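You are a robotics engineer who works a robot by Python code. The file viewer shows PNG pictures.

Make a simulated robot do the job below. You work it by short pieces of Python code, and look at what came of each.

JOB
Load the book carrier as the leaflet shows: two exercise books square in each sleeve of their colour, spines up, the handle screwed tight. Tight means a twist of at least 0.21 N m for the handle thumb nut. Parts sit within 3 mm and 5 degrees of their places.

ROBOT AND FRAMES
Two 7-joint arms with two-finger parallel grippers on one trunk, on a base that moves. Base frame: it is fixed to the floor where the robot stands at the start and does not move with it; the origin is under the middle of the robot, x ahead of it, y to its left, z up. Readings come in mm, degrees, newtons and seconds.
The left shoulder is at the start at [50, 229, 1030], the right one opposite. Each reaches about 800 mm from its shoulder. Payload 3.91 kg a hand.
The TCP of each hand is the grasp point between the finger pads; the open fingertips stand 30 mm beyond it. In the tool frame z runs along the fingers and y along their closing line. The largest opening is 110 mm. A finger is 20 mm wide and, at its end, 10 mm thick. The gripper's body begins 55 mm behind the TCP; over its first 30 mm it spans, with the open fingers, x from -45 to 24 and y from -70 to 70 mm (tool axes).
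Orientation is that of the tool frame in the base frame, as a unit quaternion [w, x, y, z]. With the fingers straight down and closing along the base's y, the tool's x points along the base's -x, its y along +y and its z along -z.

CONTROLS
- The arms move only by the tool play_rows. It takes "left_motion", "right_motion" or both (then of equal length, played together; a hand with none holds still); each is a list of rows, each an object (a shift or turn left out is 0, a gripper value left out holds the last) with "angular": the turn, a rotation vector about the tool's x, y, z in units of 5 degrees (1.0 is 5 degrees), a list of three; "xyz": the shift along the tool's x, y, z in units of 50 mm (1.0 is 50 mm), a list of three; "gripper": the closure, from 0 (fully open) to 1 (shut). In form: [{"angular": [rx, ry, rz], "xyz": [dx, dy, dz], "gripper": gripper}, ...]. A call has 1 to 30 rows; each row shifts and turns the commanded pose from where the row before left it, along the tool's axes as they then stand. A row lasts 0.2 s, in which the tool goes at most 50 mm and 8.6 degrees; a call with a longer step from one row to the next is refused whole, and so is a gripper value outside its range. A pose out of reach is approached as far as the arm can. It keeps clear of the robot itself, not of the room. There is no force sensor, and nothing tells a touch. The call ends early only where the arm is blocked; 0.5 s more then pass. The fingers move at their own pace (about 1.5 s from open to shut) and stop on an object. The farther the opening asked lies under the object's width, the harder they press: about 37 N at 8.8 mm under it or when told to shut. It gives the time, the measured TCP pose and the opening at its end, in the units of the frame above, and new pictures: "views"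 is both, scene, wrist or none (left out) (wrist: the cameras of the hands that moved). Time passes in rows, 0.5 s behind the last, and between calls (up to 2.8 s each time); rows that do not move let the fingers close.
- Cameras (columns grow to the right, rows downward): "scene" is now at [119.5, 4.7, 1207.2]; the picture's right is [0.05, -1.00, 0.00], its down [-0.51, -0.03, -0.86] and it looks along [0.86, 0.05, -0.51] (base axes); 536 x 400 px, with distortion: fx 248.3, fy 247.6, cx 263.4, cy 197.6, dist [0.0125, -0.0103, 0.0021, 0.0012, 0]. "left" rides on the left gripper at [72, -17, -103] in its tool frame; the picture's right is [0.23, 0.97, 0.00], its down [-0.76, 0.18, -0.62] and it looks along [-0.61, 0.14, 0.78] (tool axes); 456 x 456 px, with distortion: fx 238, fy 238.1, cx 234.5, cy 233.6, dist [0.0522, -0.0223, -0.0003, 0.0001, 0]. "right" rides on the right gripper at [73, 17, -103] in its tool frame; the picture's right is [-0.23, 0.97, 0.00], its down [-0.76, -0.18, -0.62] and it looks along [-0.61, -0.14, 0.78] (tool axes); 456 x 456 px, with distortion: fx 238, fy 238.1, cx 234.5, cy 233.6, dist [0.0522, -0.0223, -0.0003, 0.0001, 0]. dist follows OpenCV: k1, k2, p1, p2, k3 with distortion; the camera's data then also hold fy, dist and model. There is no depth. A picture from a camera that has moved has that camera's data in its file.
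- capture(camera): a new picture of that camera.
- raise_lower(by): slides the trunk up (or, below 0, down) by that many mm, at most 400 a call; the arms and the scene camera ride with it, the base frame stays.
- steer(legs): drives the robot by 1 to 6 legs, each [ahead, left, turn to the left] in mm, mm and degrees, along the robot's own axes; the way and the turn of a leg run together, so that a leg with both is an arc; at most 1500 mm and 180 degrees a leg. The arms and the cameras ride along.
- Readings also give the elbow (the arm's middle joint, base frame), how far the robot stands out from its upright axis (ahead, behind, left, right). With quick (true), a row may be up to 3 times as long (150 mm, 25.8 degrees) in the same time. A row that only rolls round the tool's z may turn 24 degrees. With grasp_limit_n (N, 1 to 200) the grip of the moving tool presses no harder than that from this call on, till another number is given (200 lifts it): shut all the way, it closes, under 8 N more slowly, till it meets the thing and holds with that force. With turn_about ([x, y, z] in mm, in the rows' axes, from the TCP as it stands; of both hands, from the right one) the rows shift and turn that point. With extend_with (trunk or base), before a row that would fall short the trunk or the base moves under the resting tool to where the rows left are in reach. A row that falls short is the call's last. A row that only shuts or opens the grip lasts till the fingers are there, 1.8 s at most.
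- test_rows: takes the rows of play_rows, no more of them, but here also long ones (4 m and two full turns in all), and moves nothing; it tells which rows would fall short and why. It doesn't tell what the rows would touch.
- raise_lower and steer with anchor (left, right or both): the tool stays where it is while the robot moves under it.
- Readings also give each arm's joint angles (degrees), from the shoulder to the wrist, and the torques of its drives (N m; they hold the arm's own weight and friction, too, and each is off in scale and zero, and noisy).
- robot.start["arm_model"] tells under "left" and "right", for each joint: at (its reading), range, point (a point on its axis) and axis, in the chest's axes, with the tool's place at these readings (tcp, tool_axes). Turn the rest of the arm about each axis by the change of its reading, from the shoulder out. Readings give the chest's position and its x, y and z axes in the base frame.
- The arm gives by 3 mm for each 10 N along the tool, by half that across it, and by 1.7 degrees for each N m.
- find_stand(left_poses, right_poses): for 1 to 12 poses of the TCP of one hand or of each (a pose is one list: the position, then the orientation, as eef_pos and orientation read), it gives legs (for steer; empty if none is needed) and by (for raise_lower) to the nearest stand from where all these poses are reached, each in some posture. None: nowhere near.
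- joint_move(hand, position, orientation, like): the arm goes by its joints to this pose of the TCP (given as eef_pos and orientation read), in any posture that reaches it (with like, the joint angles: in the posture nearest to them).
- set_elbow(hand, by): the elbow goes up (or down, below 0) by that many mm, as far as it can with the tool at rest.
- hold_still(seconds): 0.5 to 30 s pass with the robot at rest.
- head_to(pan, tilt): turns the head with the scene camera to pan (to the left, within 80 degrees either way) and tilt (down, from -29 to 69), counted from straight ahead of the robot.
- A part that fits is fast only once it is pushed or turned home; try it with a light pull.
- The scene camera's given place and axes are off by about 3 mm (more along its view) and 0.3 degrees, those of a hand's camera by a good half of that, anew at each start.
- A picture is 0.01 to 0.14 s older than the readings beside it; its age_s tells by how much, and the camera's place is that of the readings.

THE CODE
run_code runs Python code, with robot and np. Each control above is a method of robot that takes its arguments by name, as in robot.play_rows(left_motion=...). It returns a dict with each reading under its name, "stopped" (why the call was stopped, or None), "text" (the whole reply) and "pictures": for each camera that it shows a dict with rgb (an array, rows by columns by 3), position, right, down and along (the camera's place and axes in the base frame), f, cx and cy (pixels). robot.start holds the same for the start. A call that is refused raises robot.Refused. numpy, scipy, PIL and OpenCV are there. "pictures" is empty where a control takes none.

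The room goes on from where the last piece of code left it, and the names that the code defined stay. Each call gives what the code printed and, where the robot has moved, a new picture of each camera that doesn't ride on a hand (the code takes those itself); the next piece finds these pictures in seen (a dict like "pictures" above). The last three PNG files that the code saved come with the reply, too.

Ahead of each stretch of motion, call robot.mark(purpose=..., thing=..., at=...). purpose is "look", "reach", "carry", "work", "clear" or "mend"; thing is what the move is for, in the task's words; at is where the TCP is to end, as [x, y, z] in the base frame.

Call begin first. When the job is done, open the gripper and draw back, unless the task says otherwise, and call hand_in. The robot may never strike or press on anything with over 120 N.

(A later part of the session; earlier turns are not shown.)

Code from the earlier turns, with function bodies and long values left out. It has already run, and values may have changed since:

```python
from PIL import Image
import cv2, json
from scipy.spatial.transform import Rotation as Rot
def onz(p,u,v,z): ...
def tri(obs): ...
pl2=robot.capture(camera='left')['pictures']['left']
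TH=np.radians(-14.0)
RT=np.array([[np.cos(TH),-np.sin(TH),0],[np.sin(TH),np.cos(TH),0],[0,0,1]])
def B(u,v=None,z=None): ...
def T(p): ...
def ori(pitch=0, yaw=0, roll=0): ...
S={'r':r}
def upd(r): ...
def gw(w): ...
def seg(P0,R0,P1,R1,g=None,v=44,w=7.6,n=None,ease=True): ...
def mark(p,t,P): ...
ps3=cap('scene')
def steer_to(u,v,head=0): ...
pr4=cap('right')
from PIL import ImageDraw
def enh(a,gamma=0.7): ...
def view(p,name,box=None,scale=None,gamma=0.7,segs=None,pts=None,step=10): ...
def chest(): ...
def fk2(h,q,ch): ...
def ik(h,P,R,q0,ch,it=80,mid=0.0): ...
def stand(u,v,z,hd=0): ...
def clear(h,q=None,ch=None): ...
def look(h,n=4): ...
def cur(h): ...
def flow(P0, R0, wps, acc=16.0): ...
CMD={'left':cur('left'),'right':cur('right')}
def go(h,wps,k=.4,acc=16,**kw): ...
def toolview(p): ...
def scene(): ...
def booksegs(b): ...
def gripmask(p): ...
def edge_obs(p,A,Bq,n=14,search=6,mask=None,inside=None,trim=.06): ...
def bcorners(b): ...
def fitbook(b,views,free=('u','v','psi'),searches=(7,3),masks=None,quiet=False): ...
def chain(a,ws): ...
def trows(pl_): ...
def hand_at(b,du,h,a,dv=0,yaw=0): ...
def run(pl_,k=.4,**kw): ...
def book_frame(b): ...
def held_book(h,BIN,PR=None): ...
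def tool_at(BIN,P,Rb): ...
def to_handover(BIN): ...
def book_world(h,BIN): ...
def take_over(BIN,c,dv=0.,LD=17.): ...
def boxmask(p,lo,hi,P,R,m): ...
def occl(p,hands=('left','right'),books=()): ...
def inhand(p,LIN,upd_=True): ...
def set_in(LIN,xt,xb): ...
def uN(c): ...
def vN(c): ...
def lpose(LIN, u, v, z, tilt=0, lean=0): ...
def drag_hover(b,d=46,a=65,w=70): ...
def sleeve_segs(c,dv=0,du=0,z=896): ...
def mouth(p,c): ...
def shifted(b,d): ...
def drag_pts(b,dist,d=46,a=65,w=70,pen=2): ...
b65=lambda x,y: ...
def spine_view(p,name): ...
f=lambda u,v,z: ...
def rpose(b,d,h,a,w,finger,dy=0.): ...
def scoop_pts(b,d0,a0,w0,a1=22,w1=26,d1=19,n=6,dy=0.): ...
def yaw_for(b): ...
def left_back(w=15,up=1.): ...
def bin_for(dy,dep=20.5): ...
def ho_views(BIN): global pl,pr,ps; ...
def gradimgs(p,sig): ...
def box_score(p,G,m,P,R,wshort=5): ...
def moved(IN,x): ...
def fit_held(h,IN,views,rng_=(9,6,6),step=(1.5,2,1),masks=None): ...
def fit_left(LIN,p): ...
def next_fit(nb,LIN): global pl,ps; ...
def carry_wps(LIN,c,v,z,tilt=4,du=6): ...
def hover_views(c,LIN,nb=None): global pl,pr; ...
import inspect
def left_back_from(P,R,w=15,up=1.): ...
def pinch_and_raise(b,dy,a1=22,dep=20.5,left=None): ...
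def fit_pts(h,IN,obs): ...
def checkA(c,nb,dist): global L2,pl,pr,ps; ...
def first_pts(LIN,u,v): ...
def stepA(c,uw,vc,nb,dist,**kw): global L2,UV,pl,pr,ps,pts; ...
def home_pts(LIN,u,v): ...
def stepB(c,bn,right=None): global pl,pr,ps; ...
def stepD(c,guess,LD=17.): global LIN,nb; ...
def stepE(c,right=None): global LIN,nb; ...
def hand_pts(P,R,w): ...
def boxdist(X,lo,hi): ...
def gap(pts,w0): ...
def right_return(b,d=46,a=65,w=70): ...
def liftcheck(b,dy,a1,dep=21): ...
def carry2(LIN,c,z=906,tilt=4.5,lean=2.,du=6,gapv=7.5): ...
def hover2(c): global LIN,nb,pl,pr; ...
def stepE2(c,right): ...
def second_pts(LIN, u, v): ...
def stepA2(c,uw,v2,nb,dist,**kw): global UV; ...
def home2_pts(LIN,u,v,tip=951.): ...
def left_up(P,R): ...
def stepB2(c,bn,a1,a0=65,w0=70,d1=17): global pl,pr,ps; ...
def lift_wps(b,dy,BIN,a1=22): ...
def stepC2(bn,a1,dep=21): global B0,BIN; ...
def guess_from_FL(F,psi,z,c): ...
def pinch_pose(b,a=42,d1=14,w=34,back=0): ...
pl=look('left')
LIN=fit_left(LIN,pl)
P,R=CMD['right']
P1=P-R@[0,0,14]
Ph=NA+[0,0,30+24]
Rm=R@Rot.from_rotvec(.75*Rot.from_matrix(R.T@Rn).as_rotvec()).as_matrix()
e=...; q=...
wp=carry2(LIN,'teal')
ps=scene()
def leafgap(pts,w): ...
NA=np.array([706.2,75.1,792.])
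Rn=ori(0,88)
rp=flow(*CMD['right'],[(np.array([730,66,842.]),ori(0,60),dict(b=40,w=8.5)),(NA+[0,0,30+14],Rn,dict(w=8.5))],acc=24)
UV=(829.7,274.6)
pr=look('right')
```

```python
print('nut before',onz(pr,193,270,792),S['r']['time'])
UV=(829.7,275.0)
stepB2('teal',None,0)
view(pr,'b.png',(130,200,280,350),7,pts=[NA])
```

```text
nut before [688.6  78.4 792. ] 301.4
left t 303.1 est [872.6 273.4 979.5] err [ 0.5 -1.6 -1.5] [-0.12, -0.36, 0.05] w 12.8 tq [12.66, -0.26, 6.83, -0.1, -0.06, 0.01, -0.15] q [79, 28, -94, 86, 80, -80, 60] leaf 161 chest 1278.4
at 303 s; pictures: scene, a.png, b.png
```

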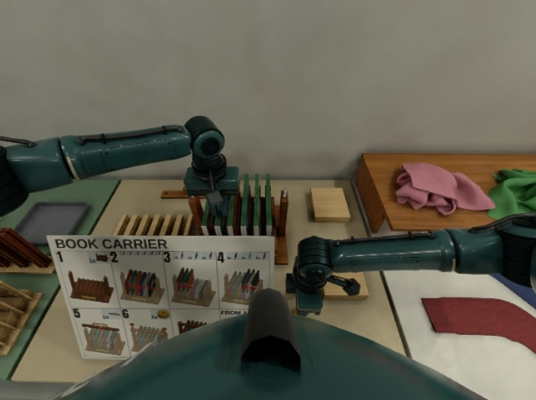

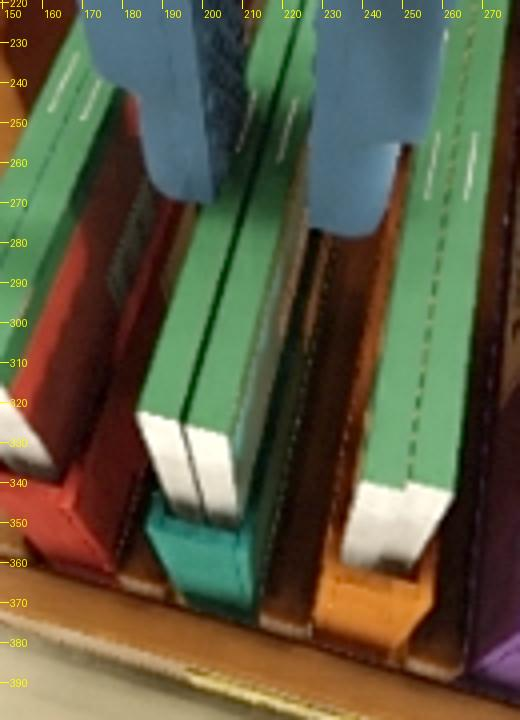

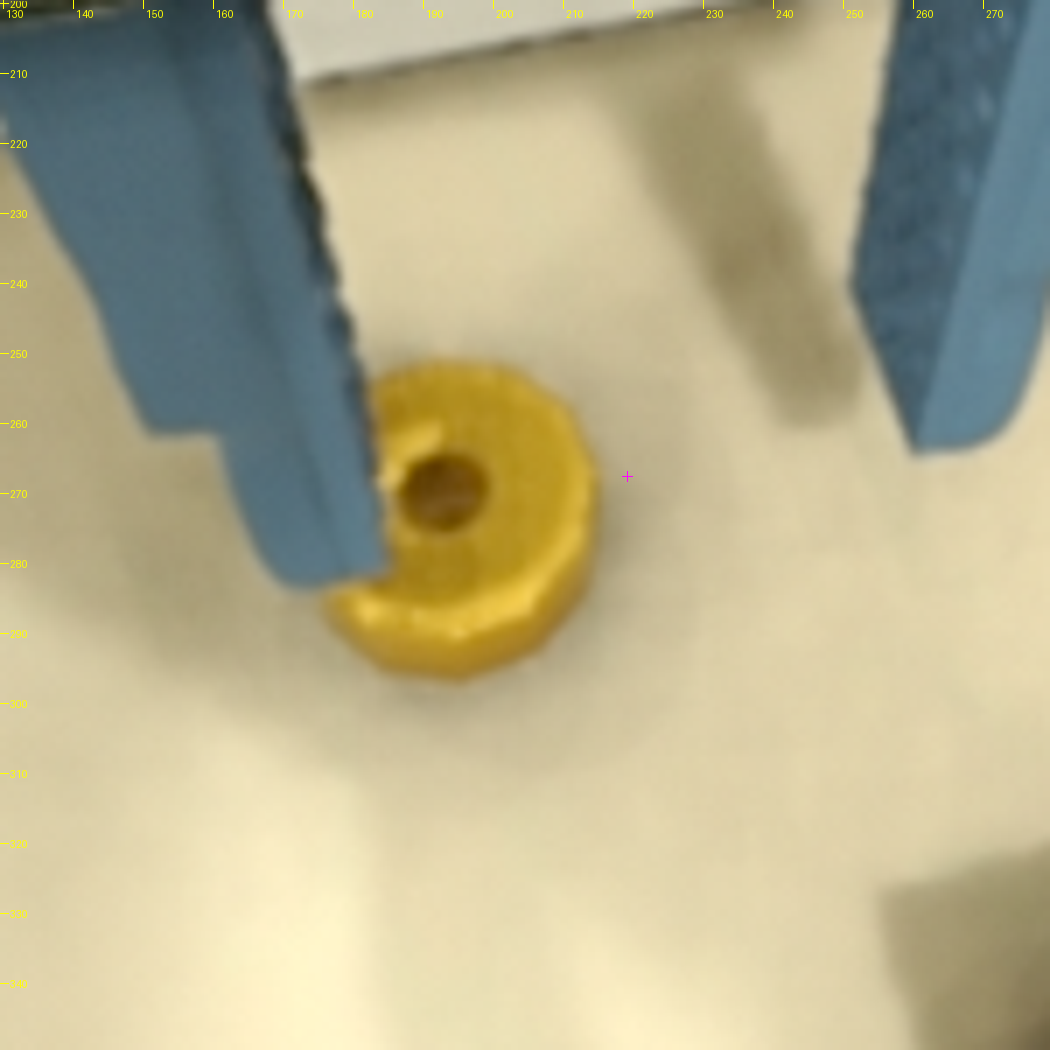

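```python
print(robot.start['text'][:1500])
p0=robot.start['pictures']['scene']
def ray0(x,y):
    K=np.array([[248.3,0,263.4],[0,247.6,197.6],[0,0,1]]); n=cv2.undistortPoints(np.array([[[x,y]]],float),K,np.array([0.0125,-0.0103,0.0021,0.0012,0]))[0,0]
    return np.array(p0['along'])+n[0]*np.array(p0['right'])+n[1]*np.array(p0['down'])
def on0(x,y,z):
    d=ray0(x/2.5,y/2.5); o=np.array(p0['position']); return T(o+d*(z-o[2])/d[2])
print('left leg foot',on0(402,876,0),on0(418,882,0),on0(430,866,0))
print('green leg foot',on0(378,868,0))
print('table corners',on0(235,546,775.5),on0(1020,722,775.5),'white',on0(1050,795,775.5))
for z in (750,): print('right leg top',on0(933,728,z),on0(976,738,z),'left leg top',on0(290,578,z),on0(330,588,z))
def onu(x,y,u):
    d=ray0(x/2.5,y/2.5); o=np.array(p0['position']); a=T(o); b=T(o+d); return a+(b-a)*(u-a[0])/(b[0]-a[0])
print('right leg at u=575',onu(933,728,575),onu(976,738,575),onu(850,990,575),onu(885,990,575),onu(843,985,615))
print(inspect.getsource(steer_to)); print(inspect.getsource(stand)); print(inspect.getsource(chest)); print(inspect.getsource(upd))
```

```text
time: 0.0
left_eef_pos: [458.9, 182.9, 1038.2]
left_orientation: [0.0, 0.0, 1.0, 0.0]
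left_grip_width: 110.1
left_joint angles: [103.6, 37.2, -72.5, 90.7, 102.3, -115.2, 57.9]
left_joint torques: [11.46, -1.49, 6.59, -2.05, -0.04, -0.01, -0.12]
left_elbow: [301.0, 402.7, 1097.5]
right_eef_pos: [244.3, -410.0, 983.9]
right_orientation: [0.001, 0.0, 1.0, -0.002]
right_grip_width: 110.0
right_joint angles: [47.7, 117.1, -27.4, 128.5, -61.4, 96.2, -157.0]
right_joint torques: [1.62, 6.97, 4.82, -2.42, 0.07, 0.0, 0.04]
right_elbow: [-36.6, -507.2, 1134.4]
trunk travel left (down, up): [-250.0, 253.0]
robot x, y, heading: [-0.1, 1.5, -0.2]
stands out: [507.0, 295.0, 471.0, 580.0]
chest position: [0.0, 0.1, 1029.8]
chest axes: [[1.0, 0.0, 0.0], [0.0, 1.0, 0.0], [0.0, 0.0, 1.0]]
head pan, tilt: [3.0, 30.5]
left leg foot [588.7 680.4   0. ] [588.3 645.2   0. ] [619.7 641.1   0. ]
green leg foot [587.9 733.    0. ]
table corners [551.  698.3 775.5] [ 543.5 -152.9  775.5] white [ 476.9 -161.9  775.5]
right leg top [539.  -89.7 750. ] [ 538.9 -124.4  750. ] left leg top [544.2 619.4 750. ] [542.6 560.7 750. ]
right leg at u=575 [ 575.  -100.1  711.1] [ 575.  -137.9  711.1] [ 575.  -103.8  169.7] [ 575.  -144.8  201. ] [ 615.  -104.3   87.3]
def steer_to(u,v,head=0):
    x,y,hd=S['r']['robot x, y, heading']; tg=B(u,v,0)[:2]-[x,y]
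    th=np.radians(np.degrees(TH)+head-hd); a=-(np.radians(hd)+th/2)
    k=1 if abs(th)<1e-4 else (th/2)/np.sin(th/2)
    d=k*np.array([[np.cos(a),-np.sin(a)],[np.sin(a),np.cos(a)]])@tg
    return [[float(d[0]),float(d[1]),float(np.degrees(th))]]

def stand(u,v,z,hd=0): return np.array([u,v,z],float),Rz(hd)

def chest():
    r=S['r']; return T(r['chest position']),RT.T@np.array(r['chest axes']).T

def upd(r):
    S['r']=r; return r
at 303 s; pictures: none, as the robot has not moved
```

```python
NB=np.array([1068,216,792.])
for hd,uu,zc in ((-45,362,1276),(-50,360,1276),(-50,360,1246),(-55,360,1276),(-55,360,1250)):
    q=np.array(S['r']['left_joint angles']); PA=np.array([930,330,1060.]); RA=ori(0,-45)
    q,e,_=ik('left',PA,RA,q,chest())
    for s in np.linspace(0,1,8):
        ch=stand(374+(uu-374)*s,160+108*min(1,3*s),1276+(zc-1276)*s,hd*s); q,e,_=ik('left',PA,RA,q,ch)
    print(hd,zc,'anchored',q.round(),round(e,1),clear('left',q,ch))
    for nm,P,R in (('handle',[1088.6,451,808.5],ori(0,-90)),('placed',[922.2,289,984],ori(0,-90)),('nut',[1072,216,808.5],ori(0,-180))):
        P0,R0=fk2('left',q,ch)[:2]
        for P_,R_,_ in seg(P0,R0,P,R,n=10): q,e,pts_=ik('left',P_,R_,q,ch)
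        print('   ',nm,q.round(),round(e,1),'leaf',clear('left',q,ch),'elbow',pts_[3].round(),'dist',np.linalg.norm(pts_[5]-pts_[1]).round())
# nut shape
def ngon(C,r,ph,n=12): 
    V=[np.array(C)+[r*np.cos(np.radians(ph+360/n*i)),r*np.sin(np.radians(ph+360/n*i)),0] for i in range(n+1)]; return list(zip(V[:-1],V[1:]))
for z in (786,792): print(z,[onz(pr,*q_,z).round(1) for q_ in ((193,269.7),(215.3,268.5),(193,251.2),(194.5,290))])
```

```text
-45 1276 anchored [ 87.  89. -92. 111.  88. -86.  22.] 0.1 231
    handle [  54.   58. -100.   29.  120.  -54.  -81.] 0.2 leaf 152 elbow [ 840.  471. 1166.] dist 600.0
    placed [  86.   80. -104.  108.   83.  -73.  -16.] 0.0 leaf 223 elbow [ 823.  558. 1266.] dist 392.0
    nut [  62.   30.  -98.   16.  106.  -60. -152.] 0.0 leaf 130 elbow [ 830.  322. 1142.] dist 610.0
-50 1276 anchored [ 86.  98. -92. 114.  88. -85.  21.] 0.1 233
    handle [  53.   65. -108.   34.  130.  -50.  -83.] 0.1 leaf 167 elbow [ 850.  464. 1181.] dist 595.0
    placed [  89.   89. -109.  111.   83.  -72.  -17.] 0.0 leaf 223 elbow [ 821.  556. 1269.] dist 379.0
    nut [  63.   43. -105.   32.  110.  -56. -145.] 0.0 leaf 154 elbow [ 855.  344. 1162.] dist 598.0
-50 1246 anchored [ 90.  98. -90. 114.  90. -91.  21.] 0.1 202
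    handle [  61.   71. -112.   43.  124.  -50.  -78.] 0.0 leaf 159 elbow [ 852.  484. 1181.] dist 582.0
    placed [  91.   90. -105.  112.   85.  -77.  -17.] 0.0 leaf 199 elbow [ 817.  562. 1241.] dist 372.0
    nut [  67.   49. -106.   42.  106.  -57. -140.] 0.1 leaf 146 elbow [ 865.  366. 1157.] dist 584.0
-55 1276 anchored [ 86. 107. -92. 116.  88. -84.  19.] 0.1 235
    handle [  54.   70. -121.   38.  145.  -45.  -88.] 0.1 leaf 182 elbow [ 863.  448. 1197.] dist 590.0
    placed [  96.   98. -115.  114.   81.  -73.  -18.] 0.0 leaf 221 elbow [ 816.  555. 1265.] dist 367.0
    nut [  65.   52. -115.   41.  117.  -50. -143.] 0.1 leaf 174 elbow [ 872.  344. 1183.] dist 586.0
-55 1250 anchored [ 90. 107. -90. 117.  90. -90.  19.] 0.1 206
    handle [  63.   75. -125.   45.  138.  -46.  -83.] 0.0 leaf 174 elbow [ 864.  464. 1197.] dist 578.0
    placed [  97.   99. -111.  115.   83.  -78.  -18.] 0.0 leaf 199 elbow [ 812.  561. 1239.] dist 361.0
    nut [  70.   57. -115.   48.  113.  -52. -139.] 0.1 leaf 164 elbow [ 878.  360. 1178.] dist 574.0
786 [array([688.7,  81.3, 786. ]), array([704.2,  78.2, 786. ]), array([691.6,  96.3, 786. ]), array([687. ,  66.5, 786. ])]
792 [array([688.7,  78.2, 792. ]), array([703.5,  75.1, 792. ]), array([691.4,  92.5, 792. ]), array([687. ,  63.9, 792. ])]
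at 303 s; pictures: none, as the robot has not moved
```

```python
NA=np.array([688.7,79.,792.]); CMD['right']=(pr['P'],pr['R']); Rn=ori(0,92)
rp=flow(*CMD['right'],[(np.array([688.2,79.3,829.]),Rn,dict(b=5,v=18)),(np.array([688.4,79.3,808.8]),Rn,dict(v=16))],acc=10)
print(len(rp),leafgap(rp,46)); assert leafgap(rp,46).min()>14
P,R=CMD['left']; lp=flow(P,R,[(P+[0,0,45],R,dict(b=22)),(np.array([930,335,1060.]),ori(0,-40),dict(g=gw(56)))])
mark('reach','handle thumb nut',rp[-1][0])
run({'left':lp,'right':rp},grasp_limit_n=32,k=0)
pr=look('right'); view(pr,'a.png',(150,200,300,350),6,pts=[NA]); pl=look('left'); view(pl,'b.png')
```

```text
4 [25. 19. 20. 22.]
left t 305.2 est [ 931.2  336.  1059. ] err [ 1.2  1.  -1. ] [-0.08, 0.07, 0.16] w 55.8 tq [13.59, -0.78, 6.58, 0.04, -0.07, 0.0, -0.11] q [87, 30, -90, 75, 88, -88, 4] leaf 217 chest 1278.3
right t 305.2 est [688.8  80.3 809.3] err [0.4 1.  0.5] [0.01, -0.02, -0.22] w 45.7 tq [8.45, 0.43, 3.57, 2.29, -0.05, 0.19, 0.05] q [56, 28, -105, 103, 51, -70, -5] leaf 64 chest 1278.3
at 305 s; pictures: scene, a.png, b.png
```

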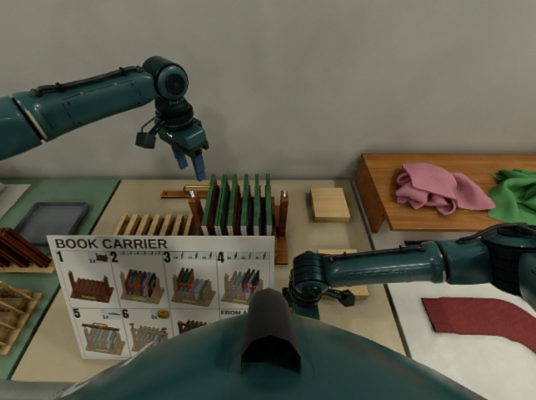

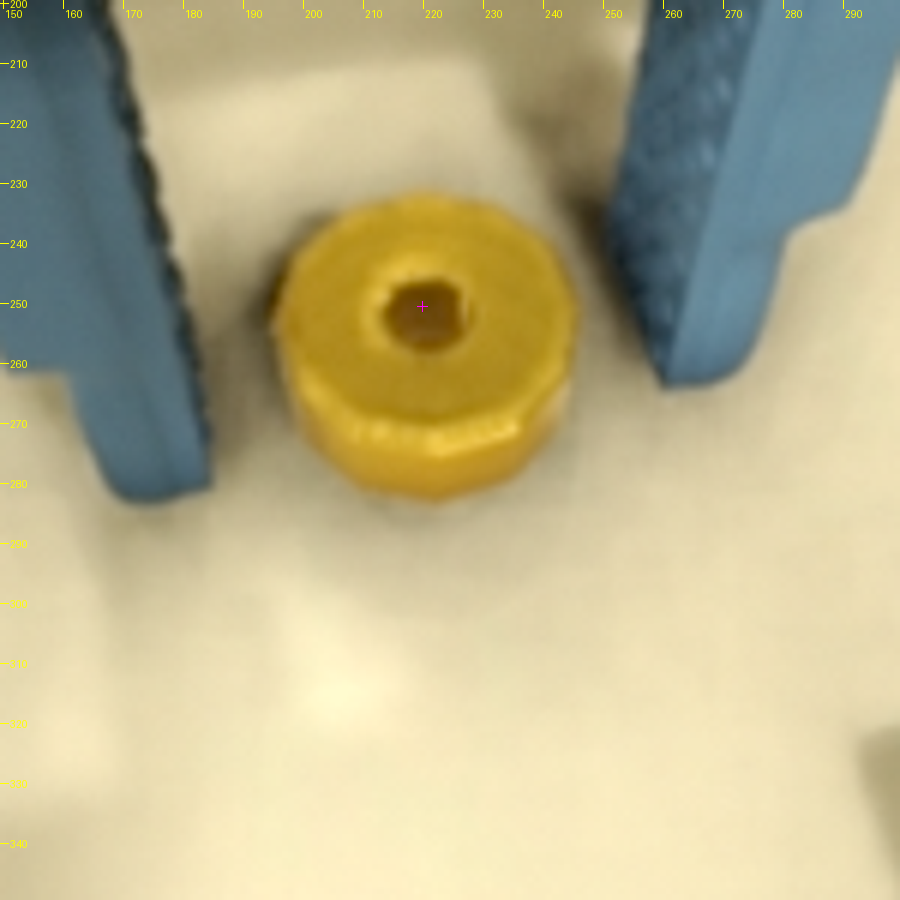

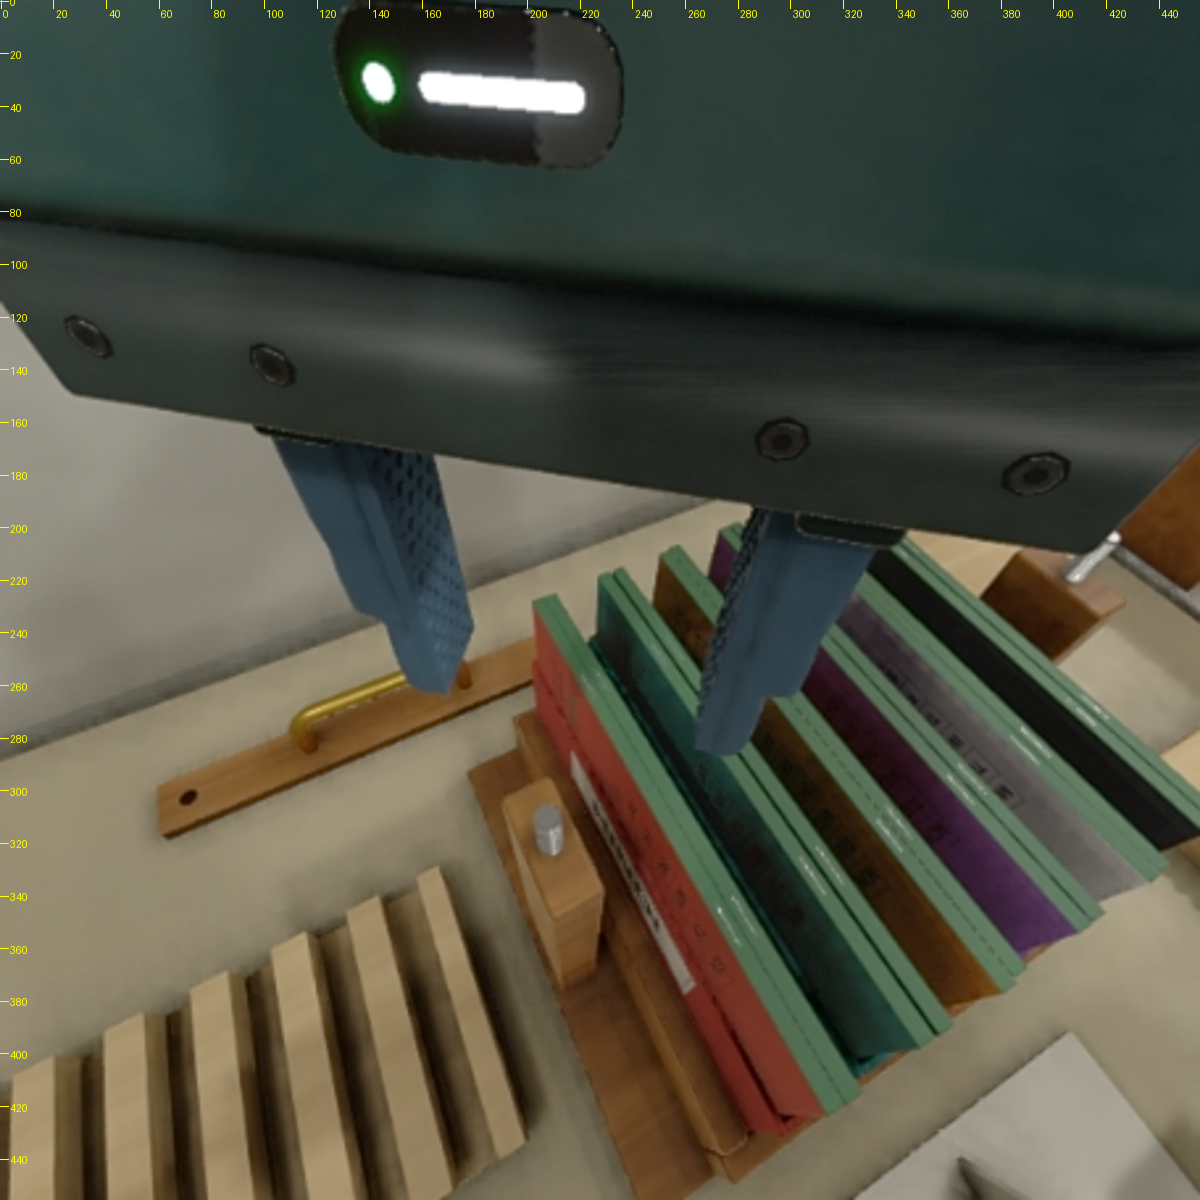

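```python
CMD['right']=(pr['P'],pr['R']); P,R=CMD['right']; TABZ=P[2]
rp=[(P,R,1.0)]+flow(P,R,[(P+[2,-4,45],R,dict(b=22,v=36)),(np.array([760,-30,1000.]),ori(0,70),dict())])
print(leafgap(rp,30),gap(rp,30)); mark('carry','handle thumb nut',rp[-1][0])
run({'right':rp},grasp_limit_n=32)
pr=look('right'); c=toolview(pr); view(pr,'a.png',(170,210,270,310),9)
```

```text
[ 21.  20.  21.  36.  59.  83. 105. 119. 125.] [58.6  3.8]
right t 308.1 est [ 759.7  -29.5 1000.6] err [-0.3  0.5  0.6] [-0.23, -0.11, 0.12] w 27.0 tq [11.07, 1.01, 5.69, 1.51, -0.06, -0.11, 0.09] q [75, 52, -89, 118, 76, -85, -3] leaf 227 chest 1275.2
at 308 s; pictures: scene, a.png
```

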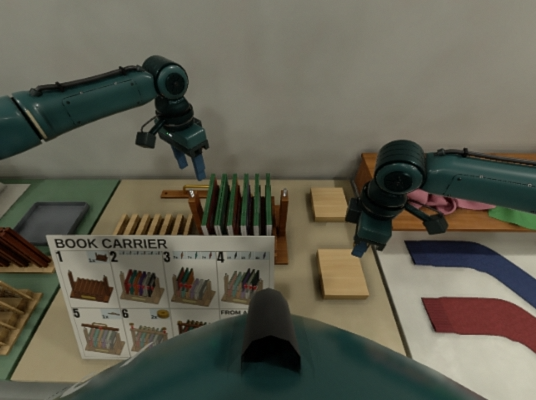

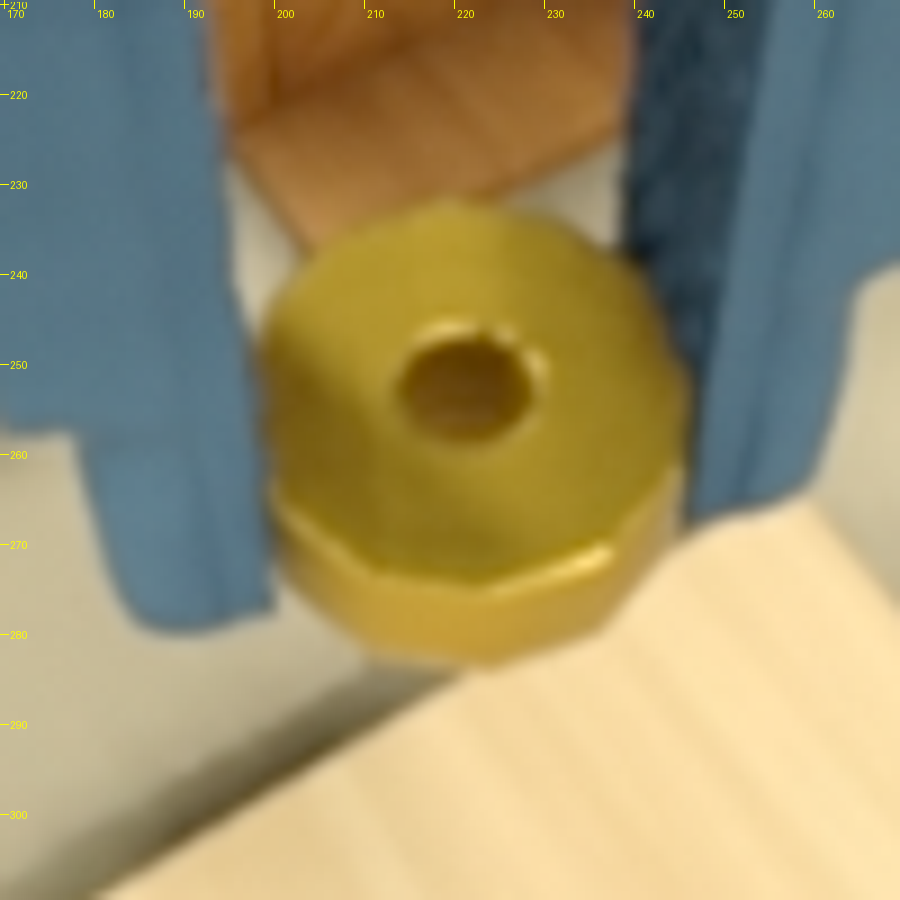

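```python
def legs_to(stands):
    x,y,hd=S['r']['robot x, y, heading']; out=[]
    for u,v,head in stands:
        X=B(u,v,0)[:2]; tg=X-[x,y]; h1=np.degrees(TH)+head; th=np.radians(h1-hd); a=-(np.radians(hd)+th/2); k=1 if abs(th)<1e-4 else (th/2)/np.sin(th/2)
        d=k*np.array([[np.cos(a),-np.sin(a)],[np.sin(a),np.cos(a)]])@tg; out.append([float(d[0]),float(d[1]),float(np.degrees(th))]); x,y,hd=X[0],X[1],h1
    return out
L=legs_to([(364,262,-9),(360,268,-53)]); print(L)
mark('reach','handle',CMD['left'][0])
r=upd(robot.steer(legs=L,anchor='left')); print(r['text']); print(chest()[0],cur('left')[0],cur('right')[0])
```

```text
[[-17.86717921645624, 101.36464634281207, -8.7], [-6.681881877980009, 3.1599283651487693, -44.0]]
time: 313.3
left_eef_pos: [985.2, 100.9, 1058.2]
left_orientation: [-0.002, 0.454, 0.891, 0.001]
left_grip_width: 55.8
left_joint angles: [86.7, 29.1, -89.6, 76.0, 87.5, -88.3, 14.6]
left_joint torques: [13.36, -0.94, 6.54, -0.72, 0.03, 0.01, -0.2]
left_elbow: [857.5, 370.5, 1260.9]
right_eef_pos: [703.1, -163.2, 999.8]
right_orientation: [0.0, -0.411, 0.912, 0.0]
right_grip_width: 27.0
right_joint angles: [74.9, 51.5, -89.0, 118.3, 76.5, -85.0, -2.8]
right_joint torques: [10.6, 1.33, 5.85, 1.27, 0.03, -0.06, 0.02]
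right_elbow: [480.2, -360.5, 1220.6]
trunk travel left (down, up): [-496.0, 7.0]
robot x, y, heading: [414.7, 157.5, -21.6]
stands out: [600.0, 295.0, 425.0, 518.0]
chest position: [416.1, 156.7, 1275.2]
chest axes: [[0.9291, -0.3697, 0.0], [0.3697, 0.9291, 0.0], [0.0, 0.0, 1.0]]
head pan, tilt: [0.1, 47.9]
stopped in leg 1: the robot was blocked (the scanner: something stands in the base's way); the commanded pose is now the measured one
[ 365.8  252.7 1275.2] [ 932.   335.9 1058.8] [ 721.2   12.6 1000.2]
at 313 s; pictures: scene
```

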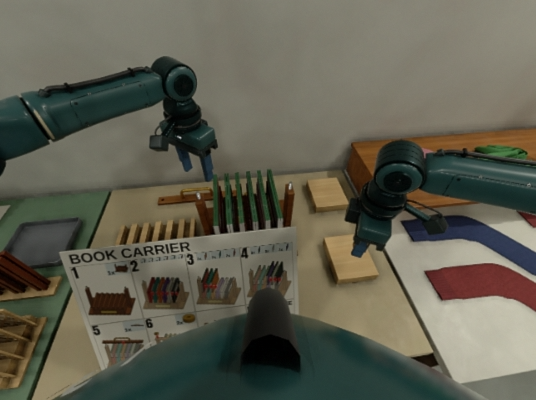

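```python
CMD['left']=cur('left'); CMD['right']=cur('right')
mark('look','floor beside the base',CMD['left'][0])
r=upd(robot.head_to(pan=72,tilt=62)); ps=scene(); view(ps,'a.png',gamma=.55)
```

```text
at 315 s; pictures: scene, a.png
```

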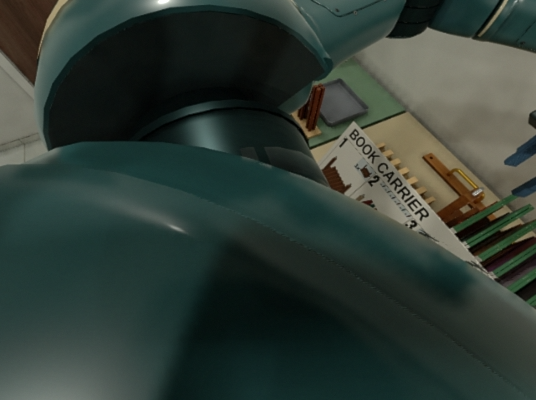

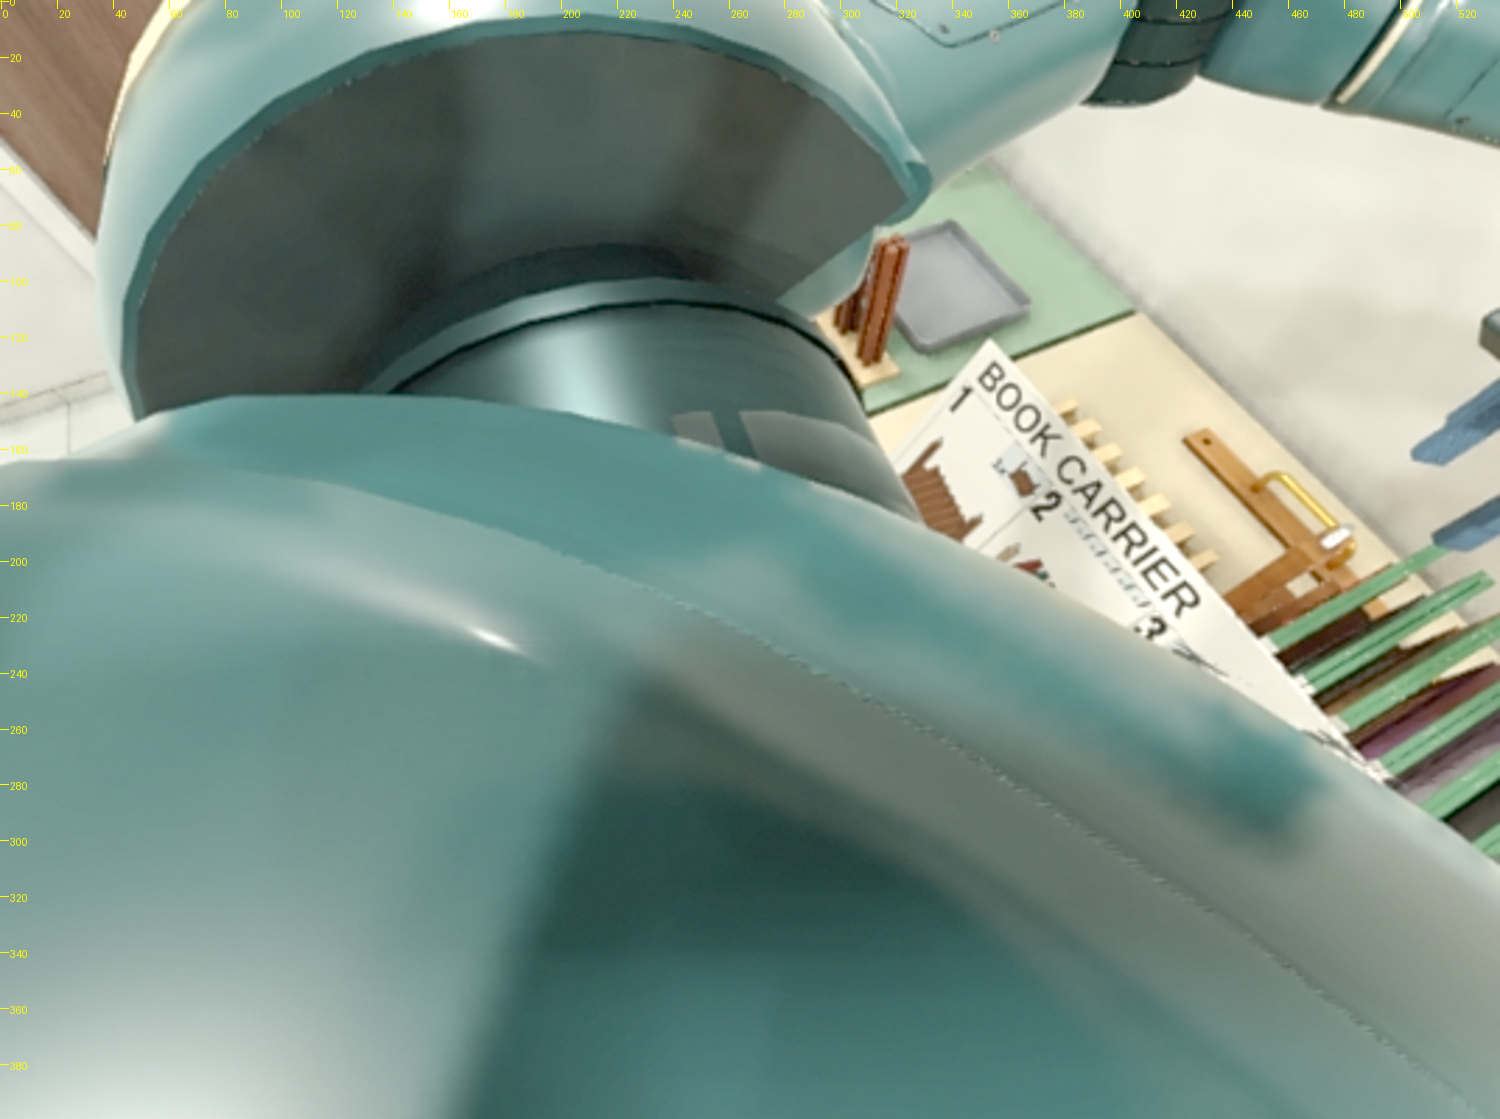

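```python
import os
found=[]
def isp(x): return isinstance(x,dict) and 'rgb' in x and 'position' in x
for k,v in list(globals().items()):
    if isp(v): found.append((k,v))
    elif isinstance(v,(list,tuple)):
        found+=[(f'{k}[{i}]',x) for i,x in enumerate(v) if isp(x)]
    elif isinstance(v,dict):
        for kk,x in v.items():
            if isp(x): found.append((f'{k}[{kk}]',x))
            elif isinstance(x,dict): found+=[(f'{k}[{kk}][{k3}]',y) for k3,y in x.items() if isp(y)]
found+=[('start '+k,v) for k,v in robot.start['pictures'].items()]
for k,v in found: print(k,np.round(v['position']),np.round(v['along'],2))
print(os.listdir('.'))
n=len(found); W=6; im=Image.new('RGB',(W*260,((n+W-1)//W)*230))
for i,(k,v) in enumerate(found):
    t=Image.fromarray(enh(np.asarray(v['rgb']),.7)).resize((256,226)); ImageDraw.Draw(t).text((3,3),k,fill=(255,255,0)); im.paste(t,((i%W)*260,(i//W)*230))
im.save('a.png')
```

```text
seen[scene] [ 484.  196. 1409.] [ 0.3  0.4 -0.9]
r[pictures][scene] [ 484.  196. 1409.] [ 0.3  0.4 -0.9]
ps [ 427.  308. 1407.] [ 0.2  0.4 -0.9]
pl [ 866.  368. 1157.] [ 0.6 -0.3 -0.8]
pr [ 719.  -92. 1103.] [ 0.3  0.5 -0.8]
ps2 [ 120.    5. 1453.] [ 0.9  0.1 -0.5]
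pl2 [ 387.  166. 1386.] [ 0.6  0.1 -0.8]
rr[pictures][left] [ 898.  259. 1266.] [ 0.7 -0.  -0.7]
pL [ 493.  350. 1096.] [ 0.9  0.  -0.5]
ps3 [ 115.   33. 1454.] [ 0.8  0.2 -0.5]
ps4 [ 408.  198. 1424.] [ 0.7  0.  -0.7]
pl4 [ 808.  468. 1266.] [ 0.7  0.1 -0.7]
pr4 [ 471. -193. 1334.] [ 0.6 -0.1 -0.8]
fl4 [ 808.  468. 1266.] [ 0.7  0.1 -0.7]
fr4 [ 471. -193. 1334.] [ 0.6 -0.1 -0.8]
fa [ 808.  468. 1266.] [ 0.7  0.1 -0.7]
fb [ 471. -193. 1334.] [ 0.6 -0.1 -0.8]
p2 [ 790.  133. 1064.] [ 0.6  0.1 -0.8]
pr5 [ 576. -202. 1044.] [ 0.4  0.6 -0.7]
fr5 [ 576. -202. 1044.] [ 0.4  0.6 -0.7]
pl5 [ 808.  468. 1266.] [ 0.7  0.1 -0.7]
fl5 [ 808.  468. 1266.] [ 0.7  0.1 -0.7]
ps6 [ 483.  162. 1427.] [ 0.7  0.  -0.7]
fl6 [ 885.  432. 1265.] [ 0.7  0.1 -0.7]
fr6 [ 649. -239. 1045.] [ 0.4  0.6 -0.7]
fl7 [ 837.  437. 1068.] [ 0.6  0.1 -0.8]
V[fl5] [ 811.  467. 1260.] [ 0.7  0.1 -0.7]
V[fl6] [ 887.  431. 1260.] [ 0.7  0.1 -0.7]
V[fl7] [ 839.  436. 1062.] [ 0.6  0.1 -0.8]
V[fr5] [ 576. -203. 1044.] [ 0.4  0.6 -0.7]
V[fr6] [ 651. -239. 1044.] [ 0.4  0.6 -0.7]
V[ps6] [ 483.  161. 1429.] [ 0.7  0.  -0.7]
V[c1] [ 795.  289. 1066.] [ 0.6  0.1 -0.8]
V[c2] [ 793.  287. 1034.] [ 0.6  0.1 -0.8]
V[c3] [ 806.  287. 1012.] [ 0.6  0.1 -0.8]
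V[c4] [ 794.  296. 1075.] [ 0.6  0.1 -0.8]
V[hp] [ 790.  196. 1061.] [ 0.6  0.1 -0.8]
V[hw] [ 786.  164. 1063.] [ 0.6  0.1 -0.8]
V[hb] [ 790.  133. 1064.] [ 0.6  0.1 -0.8]
V[fr7] [ 651. -239. 1044.] [ 0.4  0.6 -0.7]
V[fl8] [ 798.  133. 1007.] [ 0.6  0.1 -0.8]
V[s7] [ 487.  162. 1427.] [ 0.7  0.  -0.7]
cams[fl5] [ 811.  467. 1260.] [ 0.7  0.1 -0.7]
cams[fl6] [ 887.  431. 1260.] [ 0.7  0.1 -0.7]
cams[fl7] [ 839.  436. 1062.] [ 0.6  0.1 -0.8]
cams[ps6] [ 483.  162. 1428.] [ 0.7  0.  -0.7]
c [  73.   17. -102.] [-0.6 -0.1  0.8]
pr7 [ 651. -240. 1044.] [ 0.4  0.6 -0.7]
pl8 [ 798.  133. 1007.] [ 0.6  0.1 -0.8]
s7 [ 483.  162. 1429.] [ 0.7  0.  -0.7]
cams2[fl5] [ 811.  467. 1260.] [ 0.7  0.1 -0.7]
cams2[fl6] [ 887.  431. 1260.] [ 0.7  0.1 -0.7]
cams2[fl7] [ 839.  436. 1062.] [ 0.6  0.1 -0.8]
cams2[fl8] [ 798.  133. 1007.] [ 0.6  0.1 -0.8]
cams2[fr5] [ 576. -203. 1044.] [ 0.4  0.6 -0.7]
cams2[fr7] [ 651. -239. 1044.] [ 0.4  0.6 -0.7]
cams2[hb] [ 790.  133. 1064.] [ 0.6  0.1 -0.8]
cams2[ps6] [ 483.  161. 1429.] [ 0.7  0.  -0.7]
cams2[s7] [ 487.  162. 1427.] [ 0.7  0.  -0.7]
p0 [ 120.    5. 1207.] [ 0.9  0.1 -0.5]
start scene [ 120.    5. 1207.] [ 0.9  0.1 -0.5]
start right [ 172. -391. 1087.] [ 0.6 -0.1 -0.8]
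start left [ 386.  166. 1141.] [ 0.6  0.1 -0.8]
['now.json', 'tmp_.jpg', '.link', 'r.png', '.new', 'a.png', '.mark', 'c.png', 's.png', '.shown', 'l.png', 'printed.txt', 'pics', 'b.png']
at 315 s; pictures: none, as the robot has not moved
```

```python
ims=[]
for v in (robot.start['pictures']['left'],pl2,robot.start['pictures']['right'],pr4):
    ims.append(Image.fromarray(enh(np.asarray(v['rgb']),.55)).resize((720,720),Image.BICUBIC))
im=Image.new('RGB',(1440,1440))
for i,t in enumerate(ims): im.paste(t,((i%2)*720,(i//2)*720))
im.resize((1200,1200)).save('b.png')
Image.fromarray(enh(np.asarray(ps3['rgb']),.55)).resize((1340,1000),Image.BICUBIC).save('c.png')
```

```text
at 315 s; pictures: b.png, c.png
```

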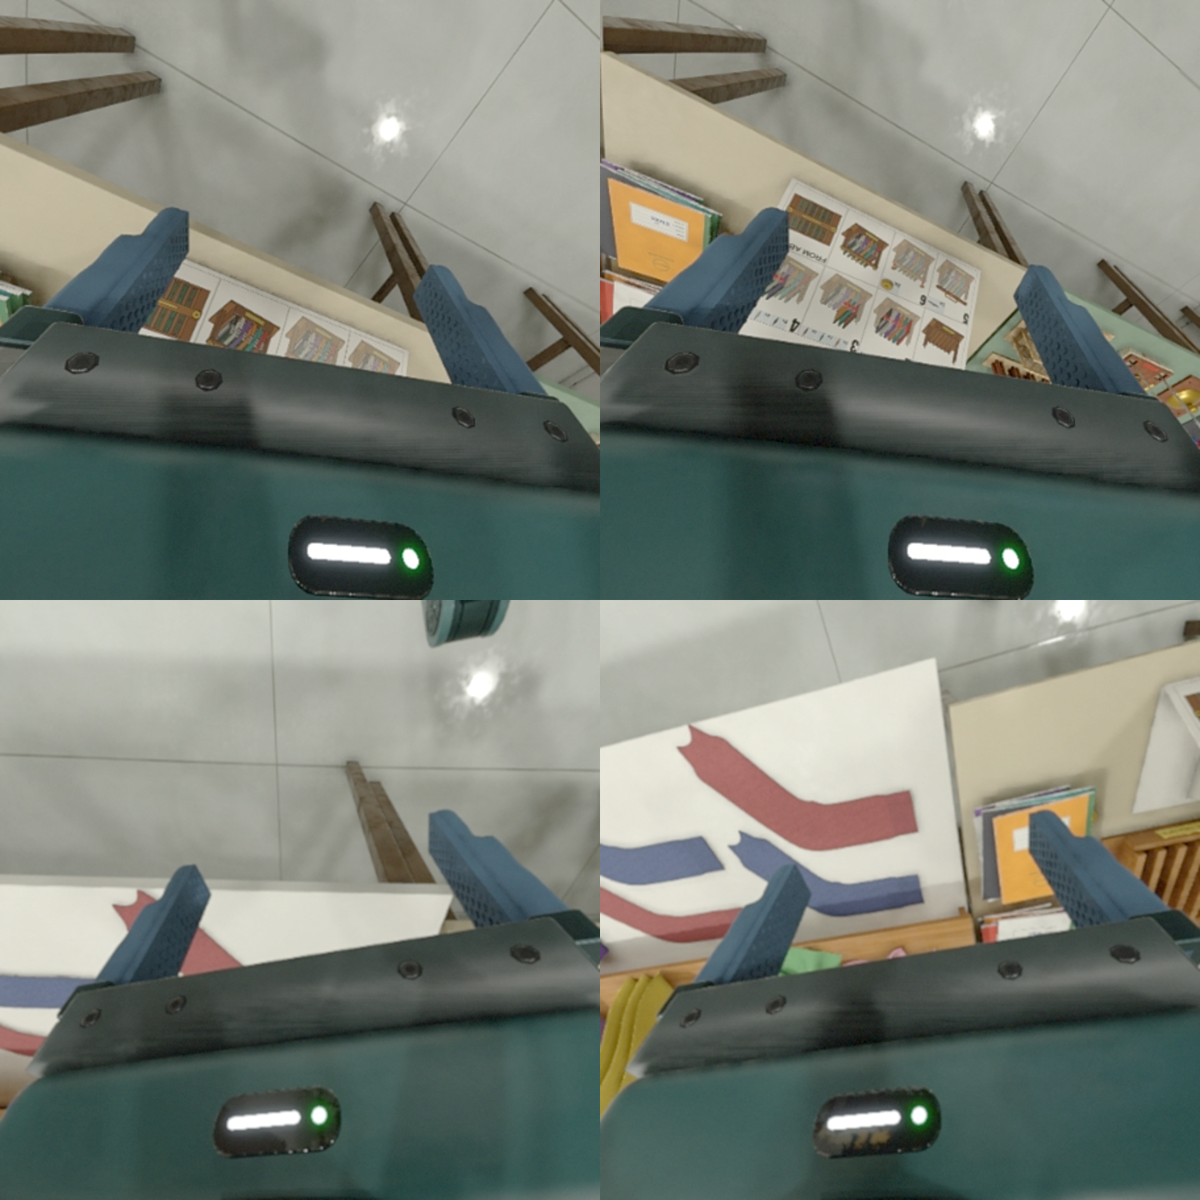

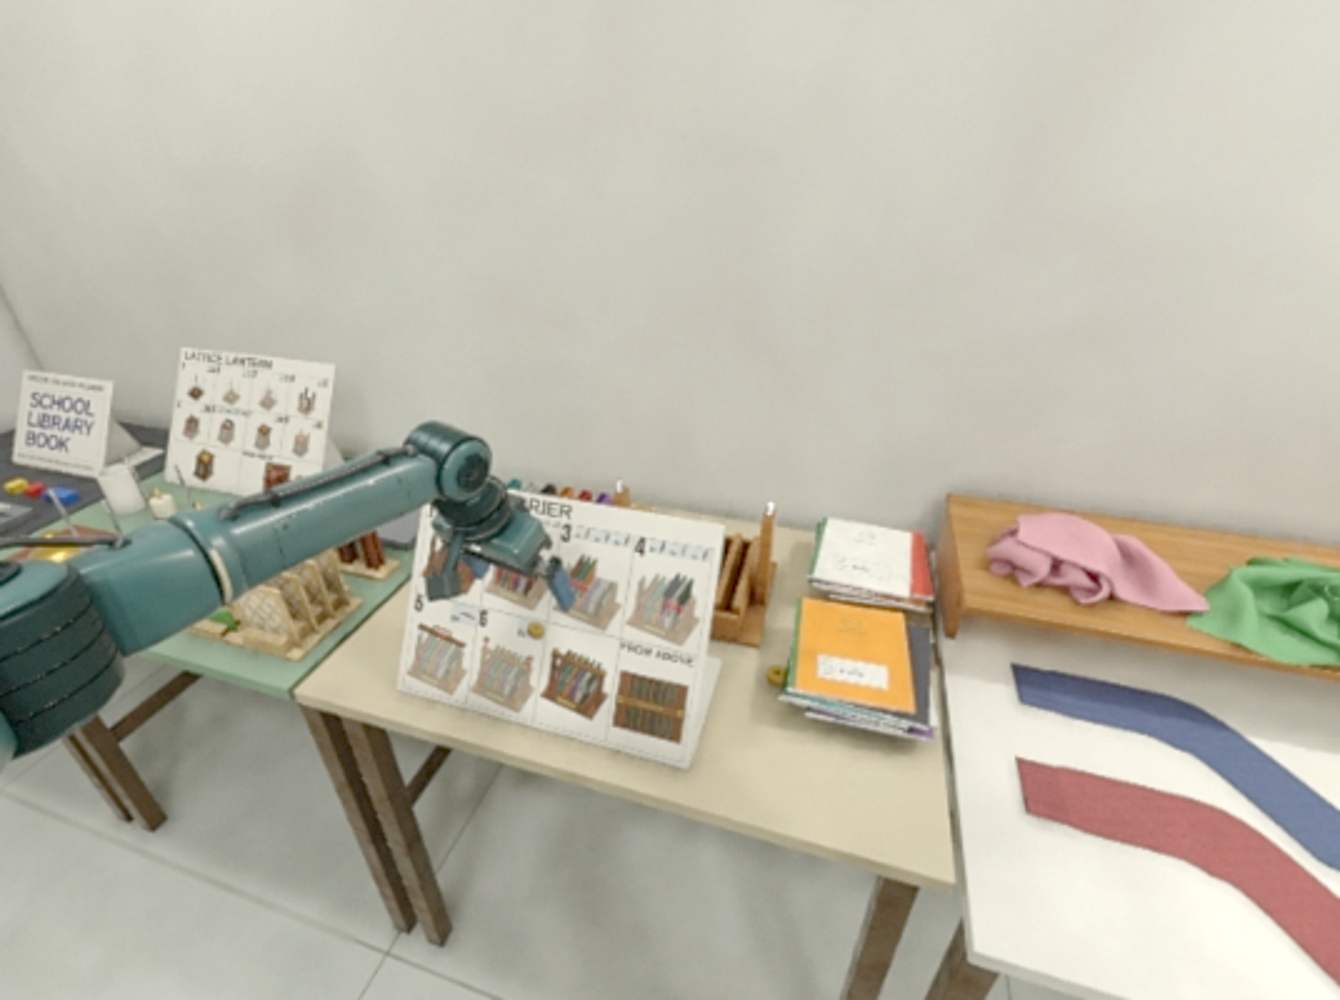

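```python
def onw(p,x,y,z):
    K=np.array([[238,0,234.5],[0,238.1,233.6],[0,0,1]]); n=cv2.undistortPoints(np.array([[[x,y]]],float),K,np.array([0.0522,-0.0223,-0.0003,0.0001,0]))[0,0]
    d=np.array(p['along'])+n[0]*np.array(p['right'])+n[1]*np.array(p['down']); o=np.array(p['position']); return o+d*(z-o[2])/d[2]
sl,sr=robot.start['pictures']['left'],robot.start['pictures']['right']; k=456/600
print('beige right leg',T(onw(sl,160*k,92*k,0)),T(onw(sl,160*k,78*k,0)),T(onw(sl,152*k,72*k,0)))
print('white leg',T(onw(sl,135*k,52*k,0)),T(onw(sl,135*k,38*k,0)))
print('beige left leg',T(onw(sl,370*k,208*k,0)),T(onw(sl,378*k,202*k,0)))
for z in (60,90,120): print('wheel',z,[onw(sr,x*k,y*k,z).round() for x,y in ((432,45),(495,33),(426,20),(508,5))])
Image.fromarray(enh(np.asarray(sr['rgb'])[0:70,290:420],.55)).resize((1170,630),Image.BICUBIC).save('a.png')
print(robot.find_stand(left_poses=[list(B(np.array([1072,216,808.5])))+list(np.roll(Rot.from_matrix(RT@ori(0,-180)).as_quat(),1)),list(B(np.array([1088.6,451,808.5])))+list(np.roll(Rot.from_matrix(RT@ori(0,-90)).as_quat(),1))])['text'])
```

```text
beige right leg [618.  -94.5   0. ] [ 584.  -100.6    0. ] [ 580.5 -123.4    0. ]
white leg [ 556.7 -172.8    0. ] [ 525.8 -177.1    0. ]
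beige left leg [620.9 656.9   0. ] [589.3 670.3   0. ]
wheel 60 [array([232., -93.,  60.]), array([245.,  54.,  60.]), array([ 182., -108.,   60.]), array([199.,  77.,  60.])]
wheel 90 [array([ 231., -102.,   90.]), array([243.,  41.,  90.]), array([ 182., -116.,   90.]), array([198.,  64.,  90.])]
wheel 120 [array([ 229., -111.,  120.]), array([240.,  28., 120.]), array([ 182., -125.,  120.]), array([198.,  50., 120.])]
legs: [[0.0, 0.0, -60.0]]
by: -400.0
at 315 s; pictures: scene, a.png
```

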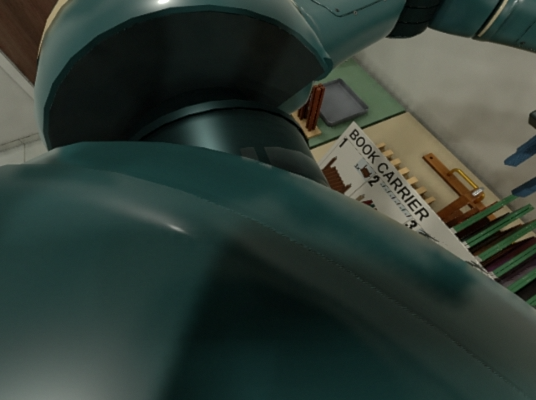

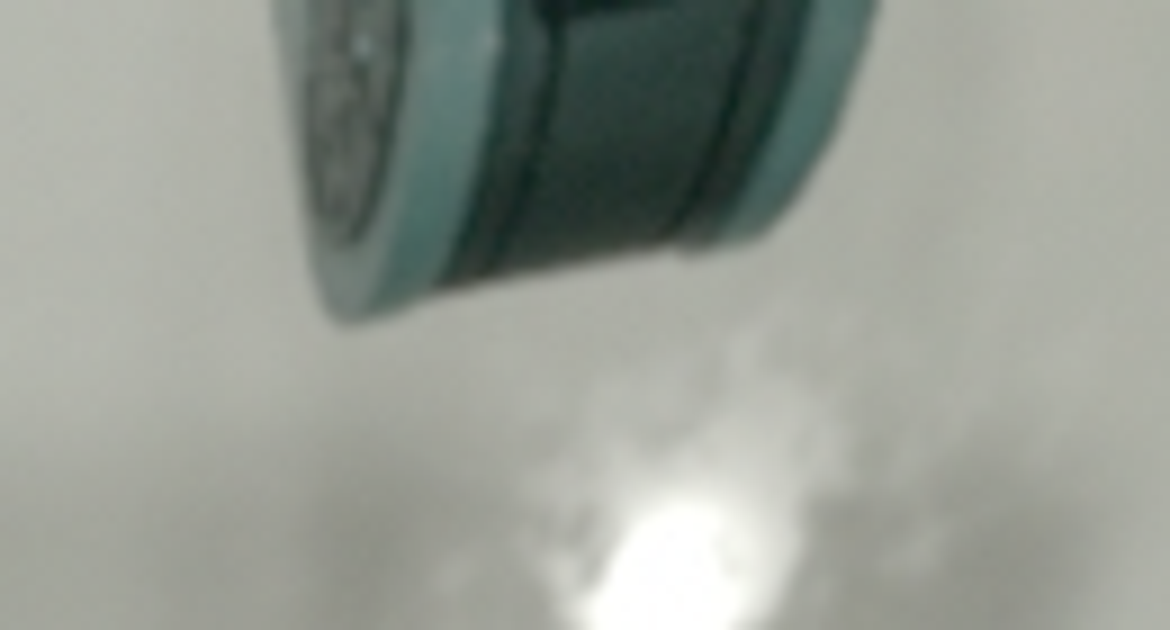

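```python
L=legs_to([(360,262,-53)]); print(L)
mark('reach','handle',CMD['left'][0])
r=upd(robot.steer(legs=L,anchor='left')); print(r['text']); print(chest()[0],cur('left')[0],cur('right')[0])
```

```text
[[-8.378689872794574, 5.631323847427993, -45.4]]
time: 316.8
left_eef_pos: [985.2, 100.9, 1058.2]
left_orientation: [-0.002, 0.454, 0.891, 0.001]
left_grip_width: 55.8
left_joint angles: [86.7, 29.1, -89.6, 76.0, 87.5, -88.3, 14.6]
left_joint torques: [13.69, -0.88, 6.47, -0.4, -0.06, 0.01, -0.12]
left_elbow: [857.5, 370.5, 1260.9]
right_eef_pos: [703.1, -163.2, 999.8]
right_orientation: [0.0, -0.411, 0.912, 0.0]
right_grip_width: 27.0
right_joint angles: [74.9, 51.5, -89.0, 118.3, 76.5, -85.0, -2.8]
right_joint torques: [10.9, 1.55, 5.78, 1.32, 0.06, -0.05, 0.05]
right_elbow: [480.2, -360.5, 1220.6]
trunk travel left (down, up): [-496.0, 7.0]
robot x, y, heading: [414.7, 157.5, -21.6]
stands out: [600.0, 295.0, 425.0, 518.0]
chest position: [416.1, 156.7, 1275.2]
chest axes: [[0.9291, -0.3697, 0.0], [0.3697, 0.9291, 0.0], [0.0, 0.0, 1.0]]
head pan, tilt: [72.0, 62.0]
stopped in leg 1: the robot was blocked (the scanner: something stands in the base's way); the commanded pose is now the measured one
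[ 365.8  252.7 1275.2] [ 932.   335.9 1058.8] [ 721.2   12.6 1000.2]
at 317 s; pictures: scene
```

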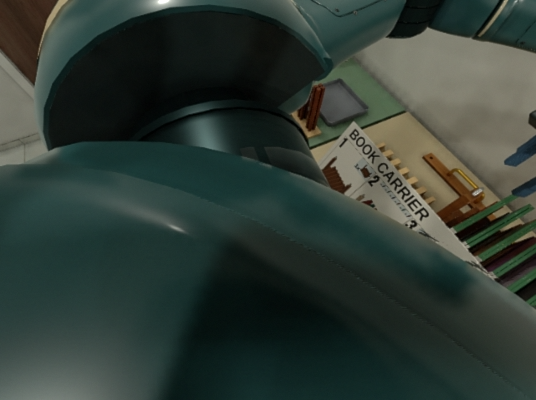

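```python
CMD['left']=cur('left'); CMD['right']=cur('right')
tg=(np.array([560,-100,985.]),ori(16,92)); mark('look','gap between robot and table',tg[0])
go('right',[(*tg,{})])
pr=look('right'); view(pr,'a.png',gamma=.55,segs=[(np.array([548,-150,775.5]),np.array([548,700,775.5])),(np.array([365.8,252.7,0]),np.array([365.8,252.7,900]))])
```

```text
right t 318.6 est [561.3 -99.8 985.1] err [1.3 0.2 0.1] [-0.05, -0.13, -0.35] w 27.0 tq [3.06, 4.7, 4.56, 1.5, 0.31, -0.01, 0.03] q [64, 98, -92, 135, 88, -61, -66] leaf 363 chest 1275.2
at 319 s; pictures: scene, a.png
```

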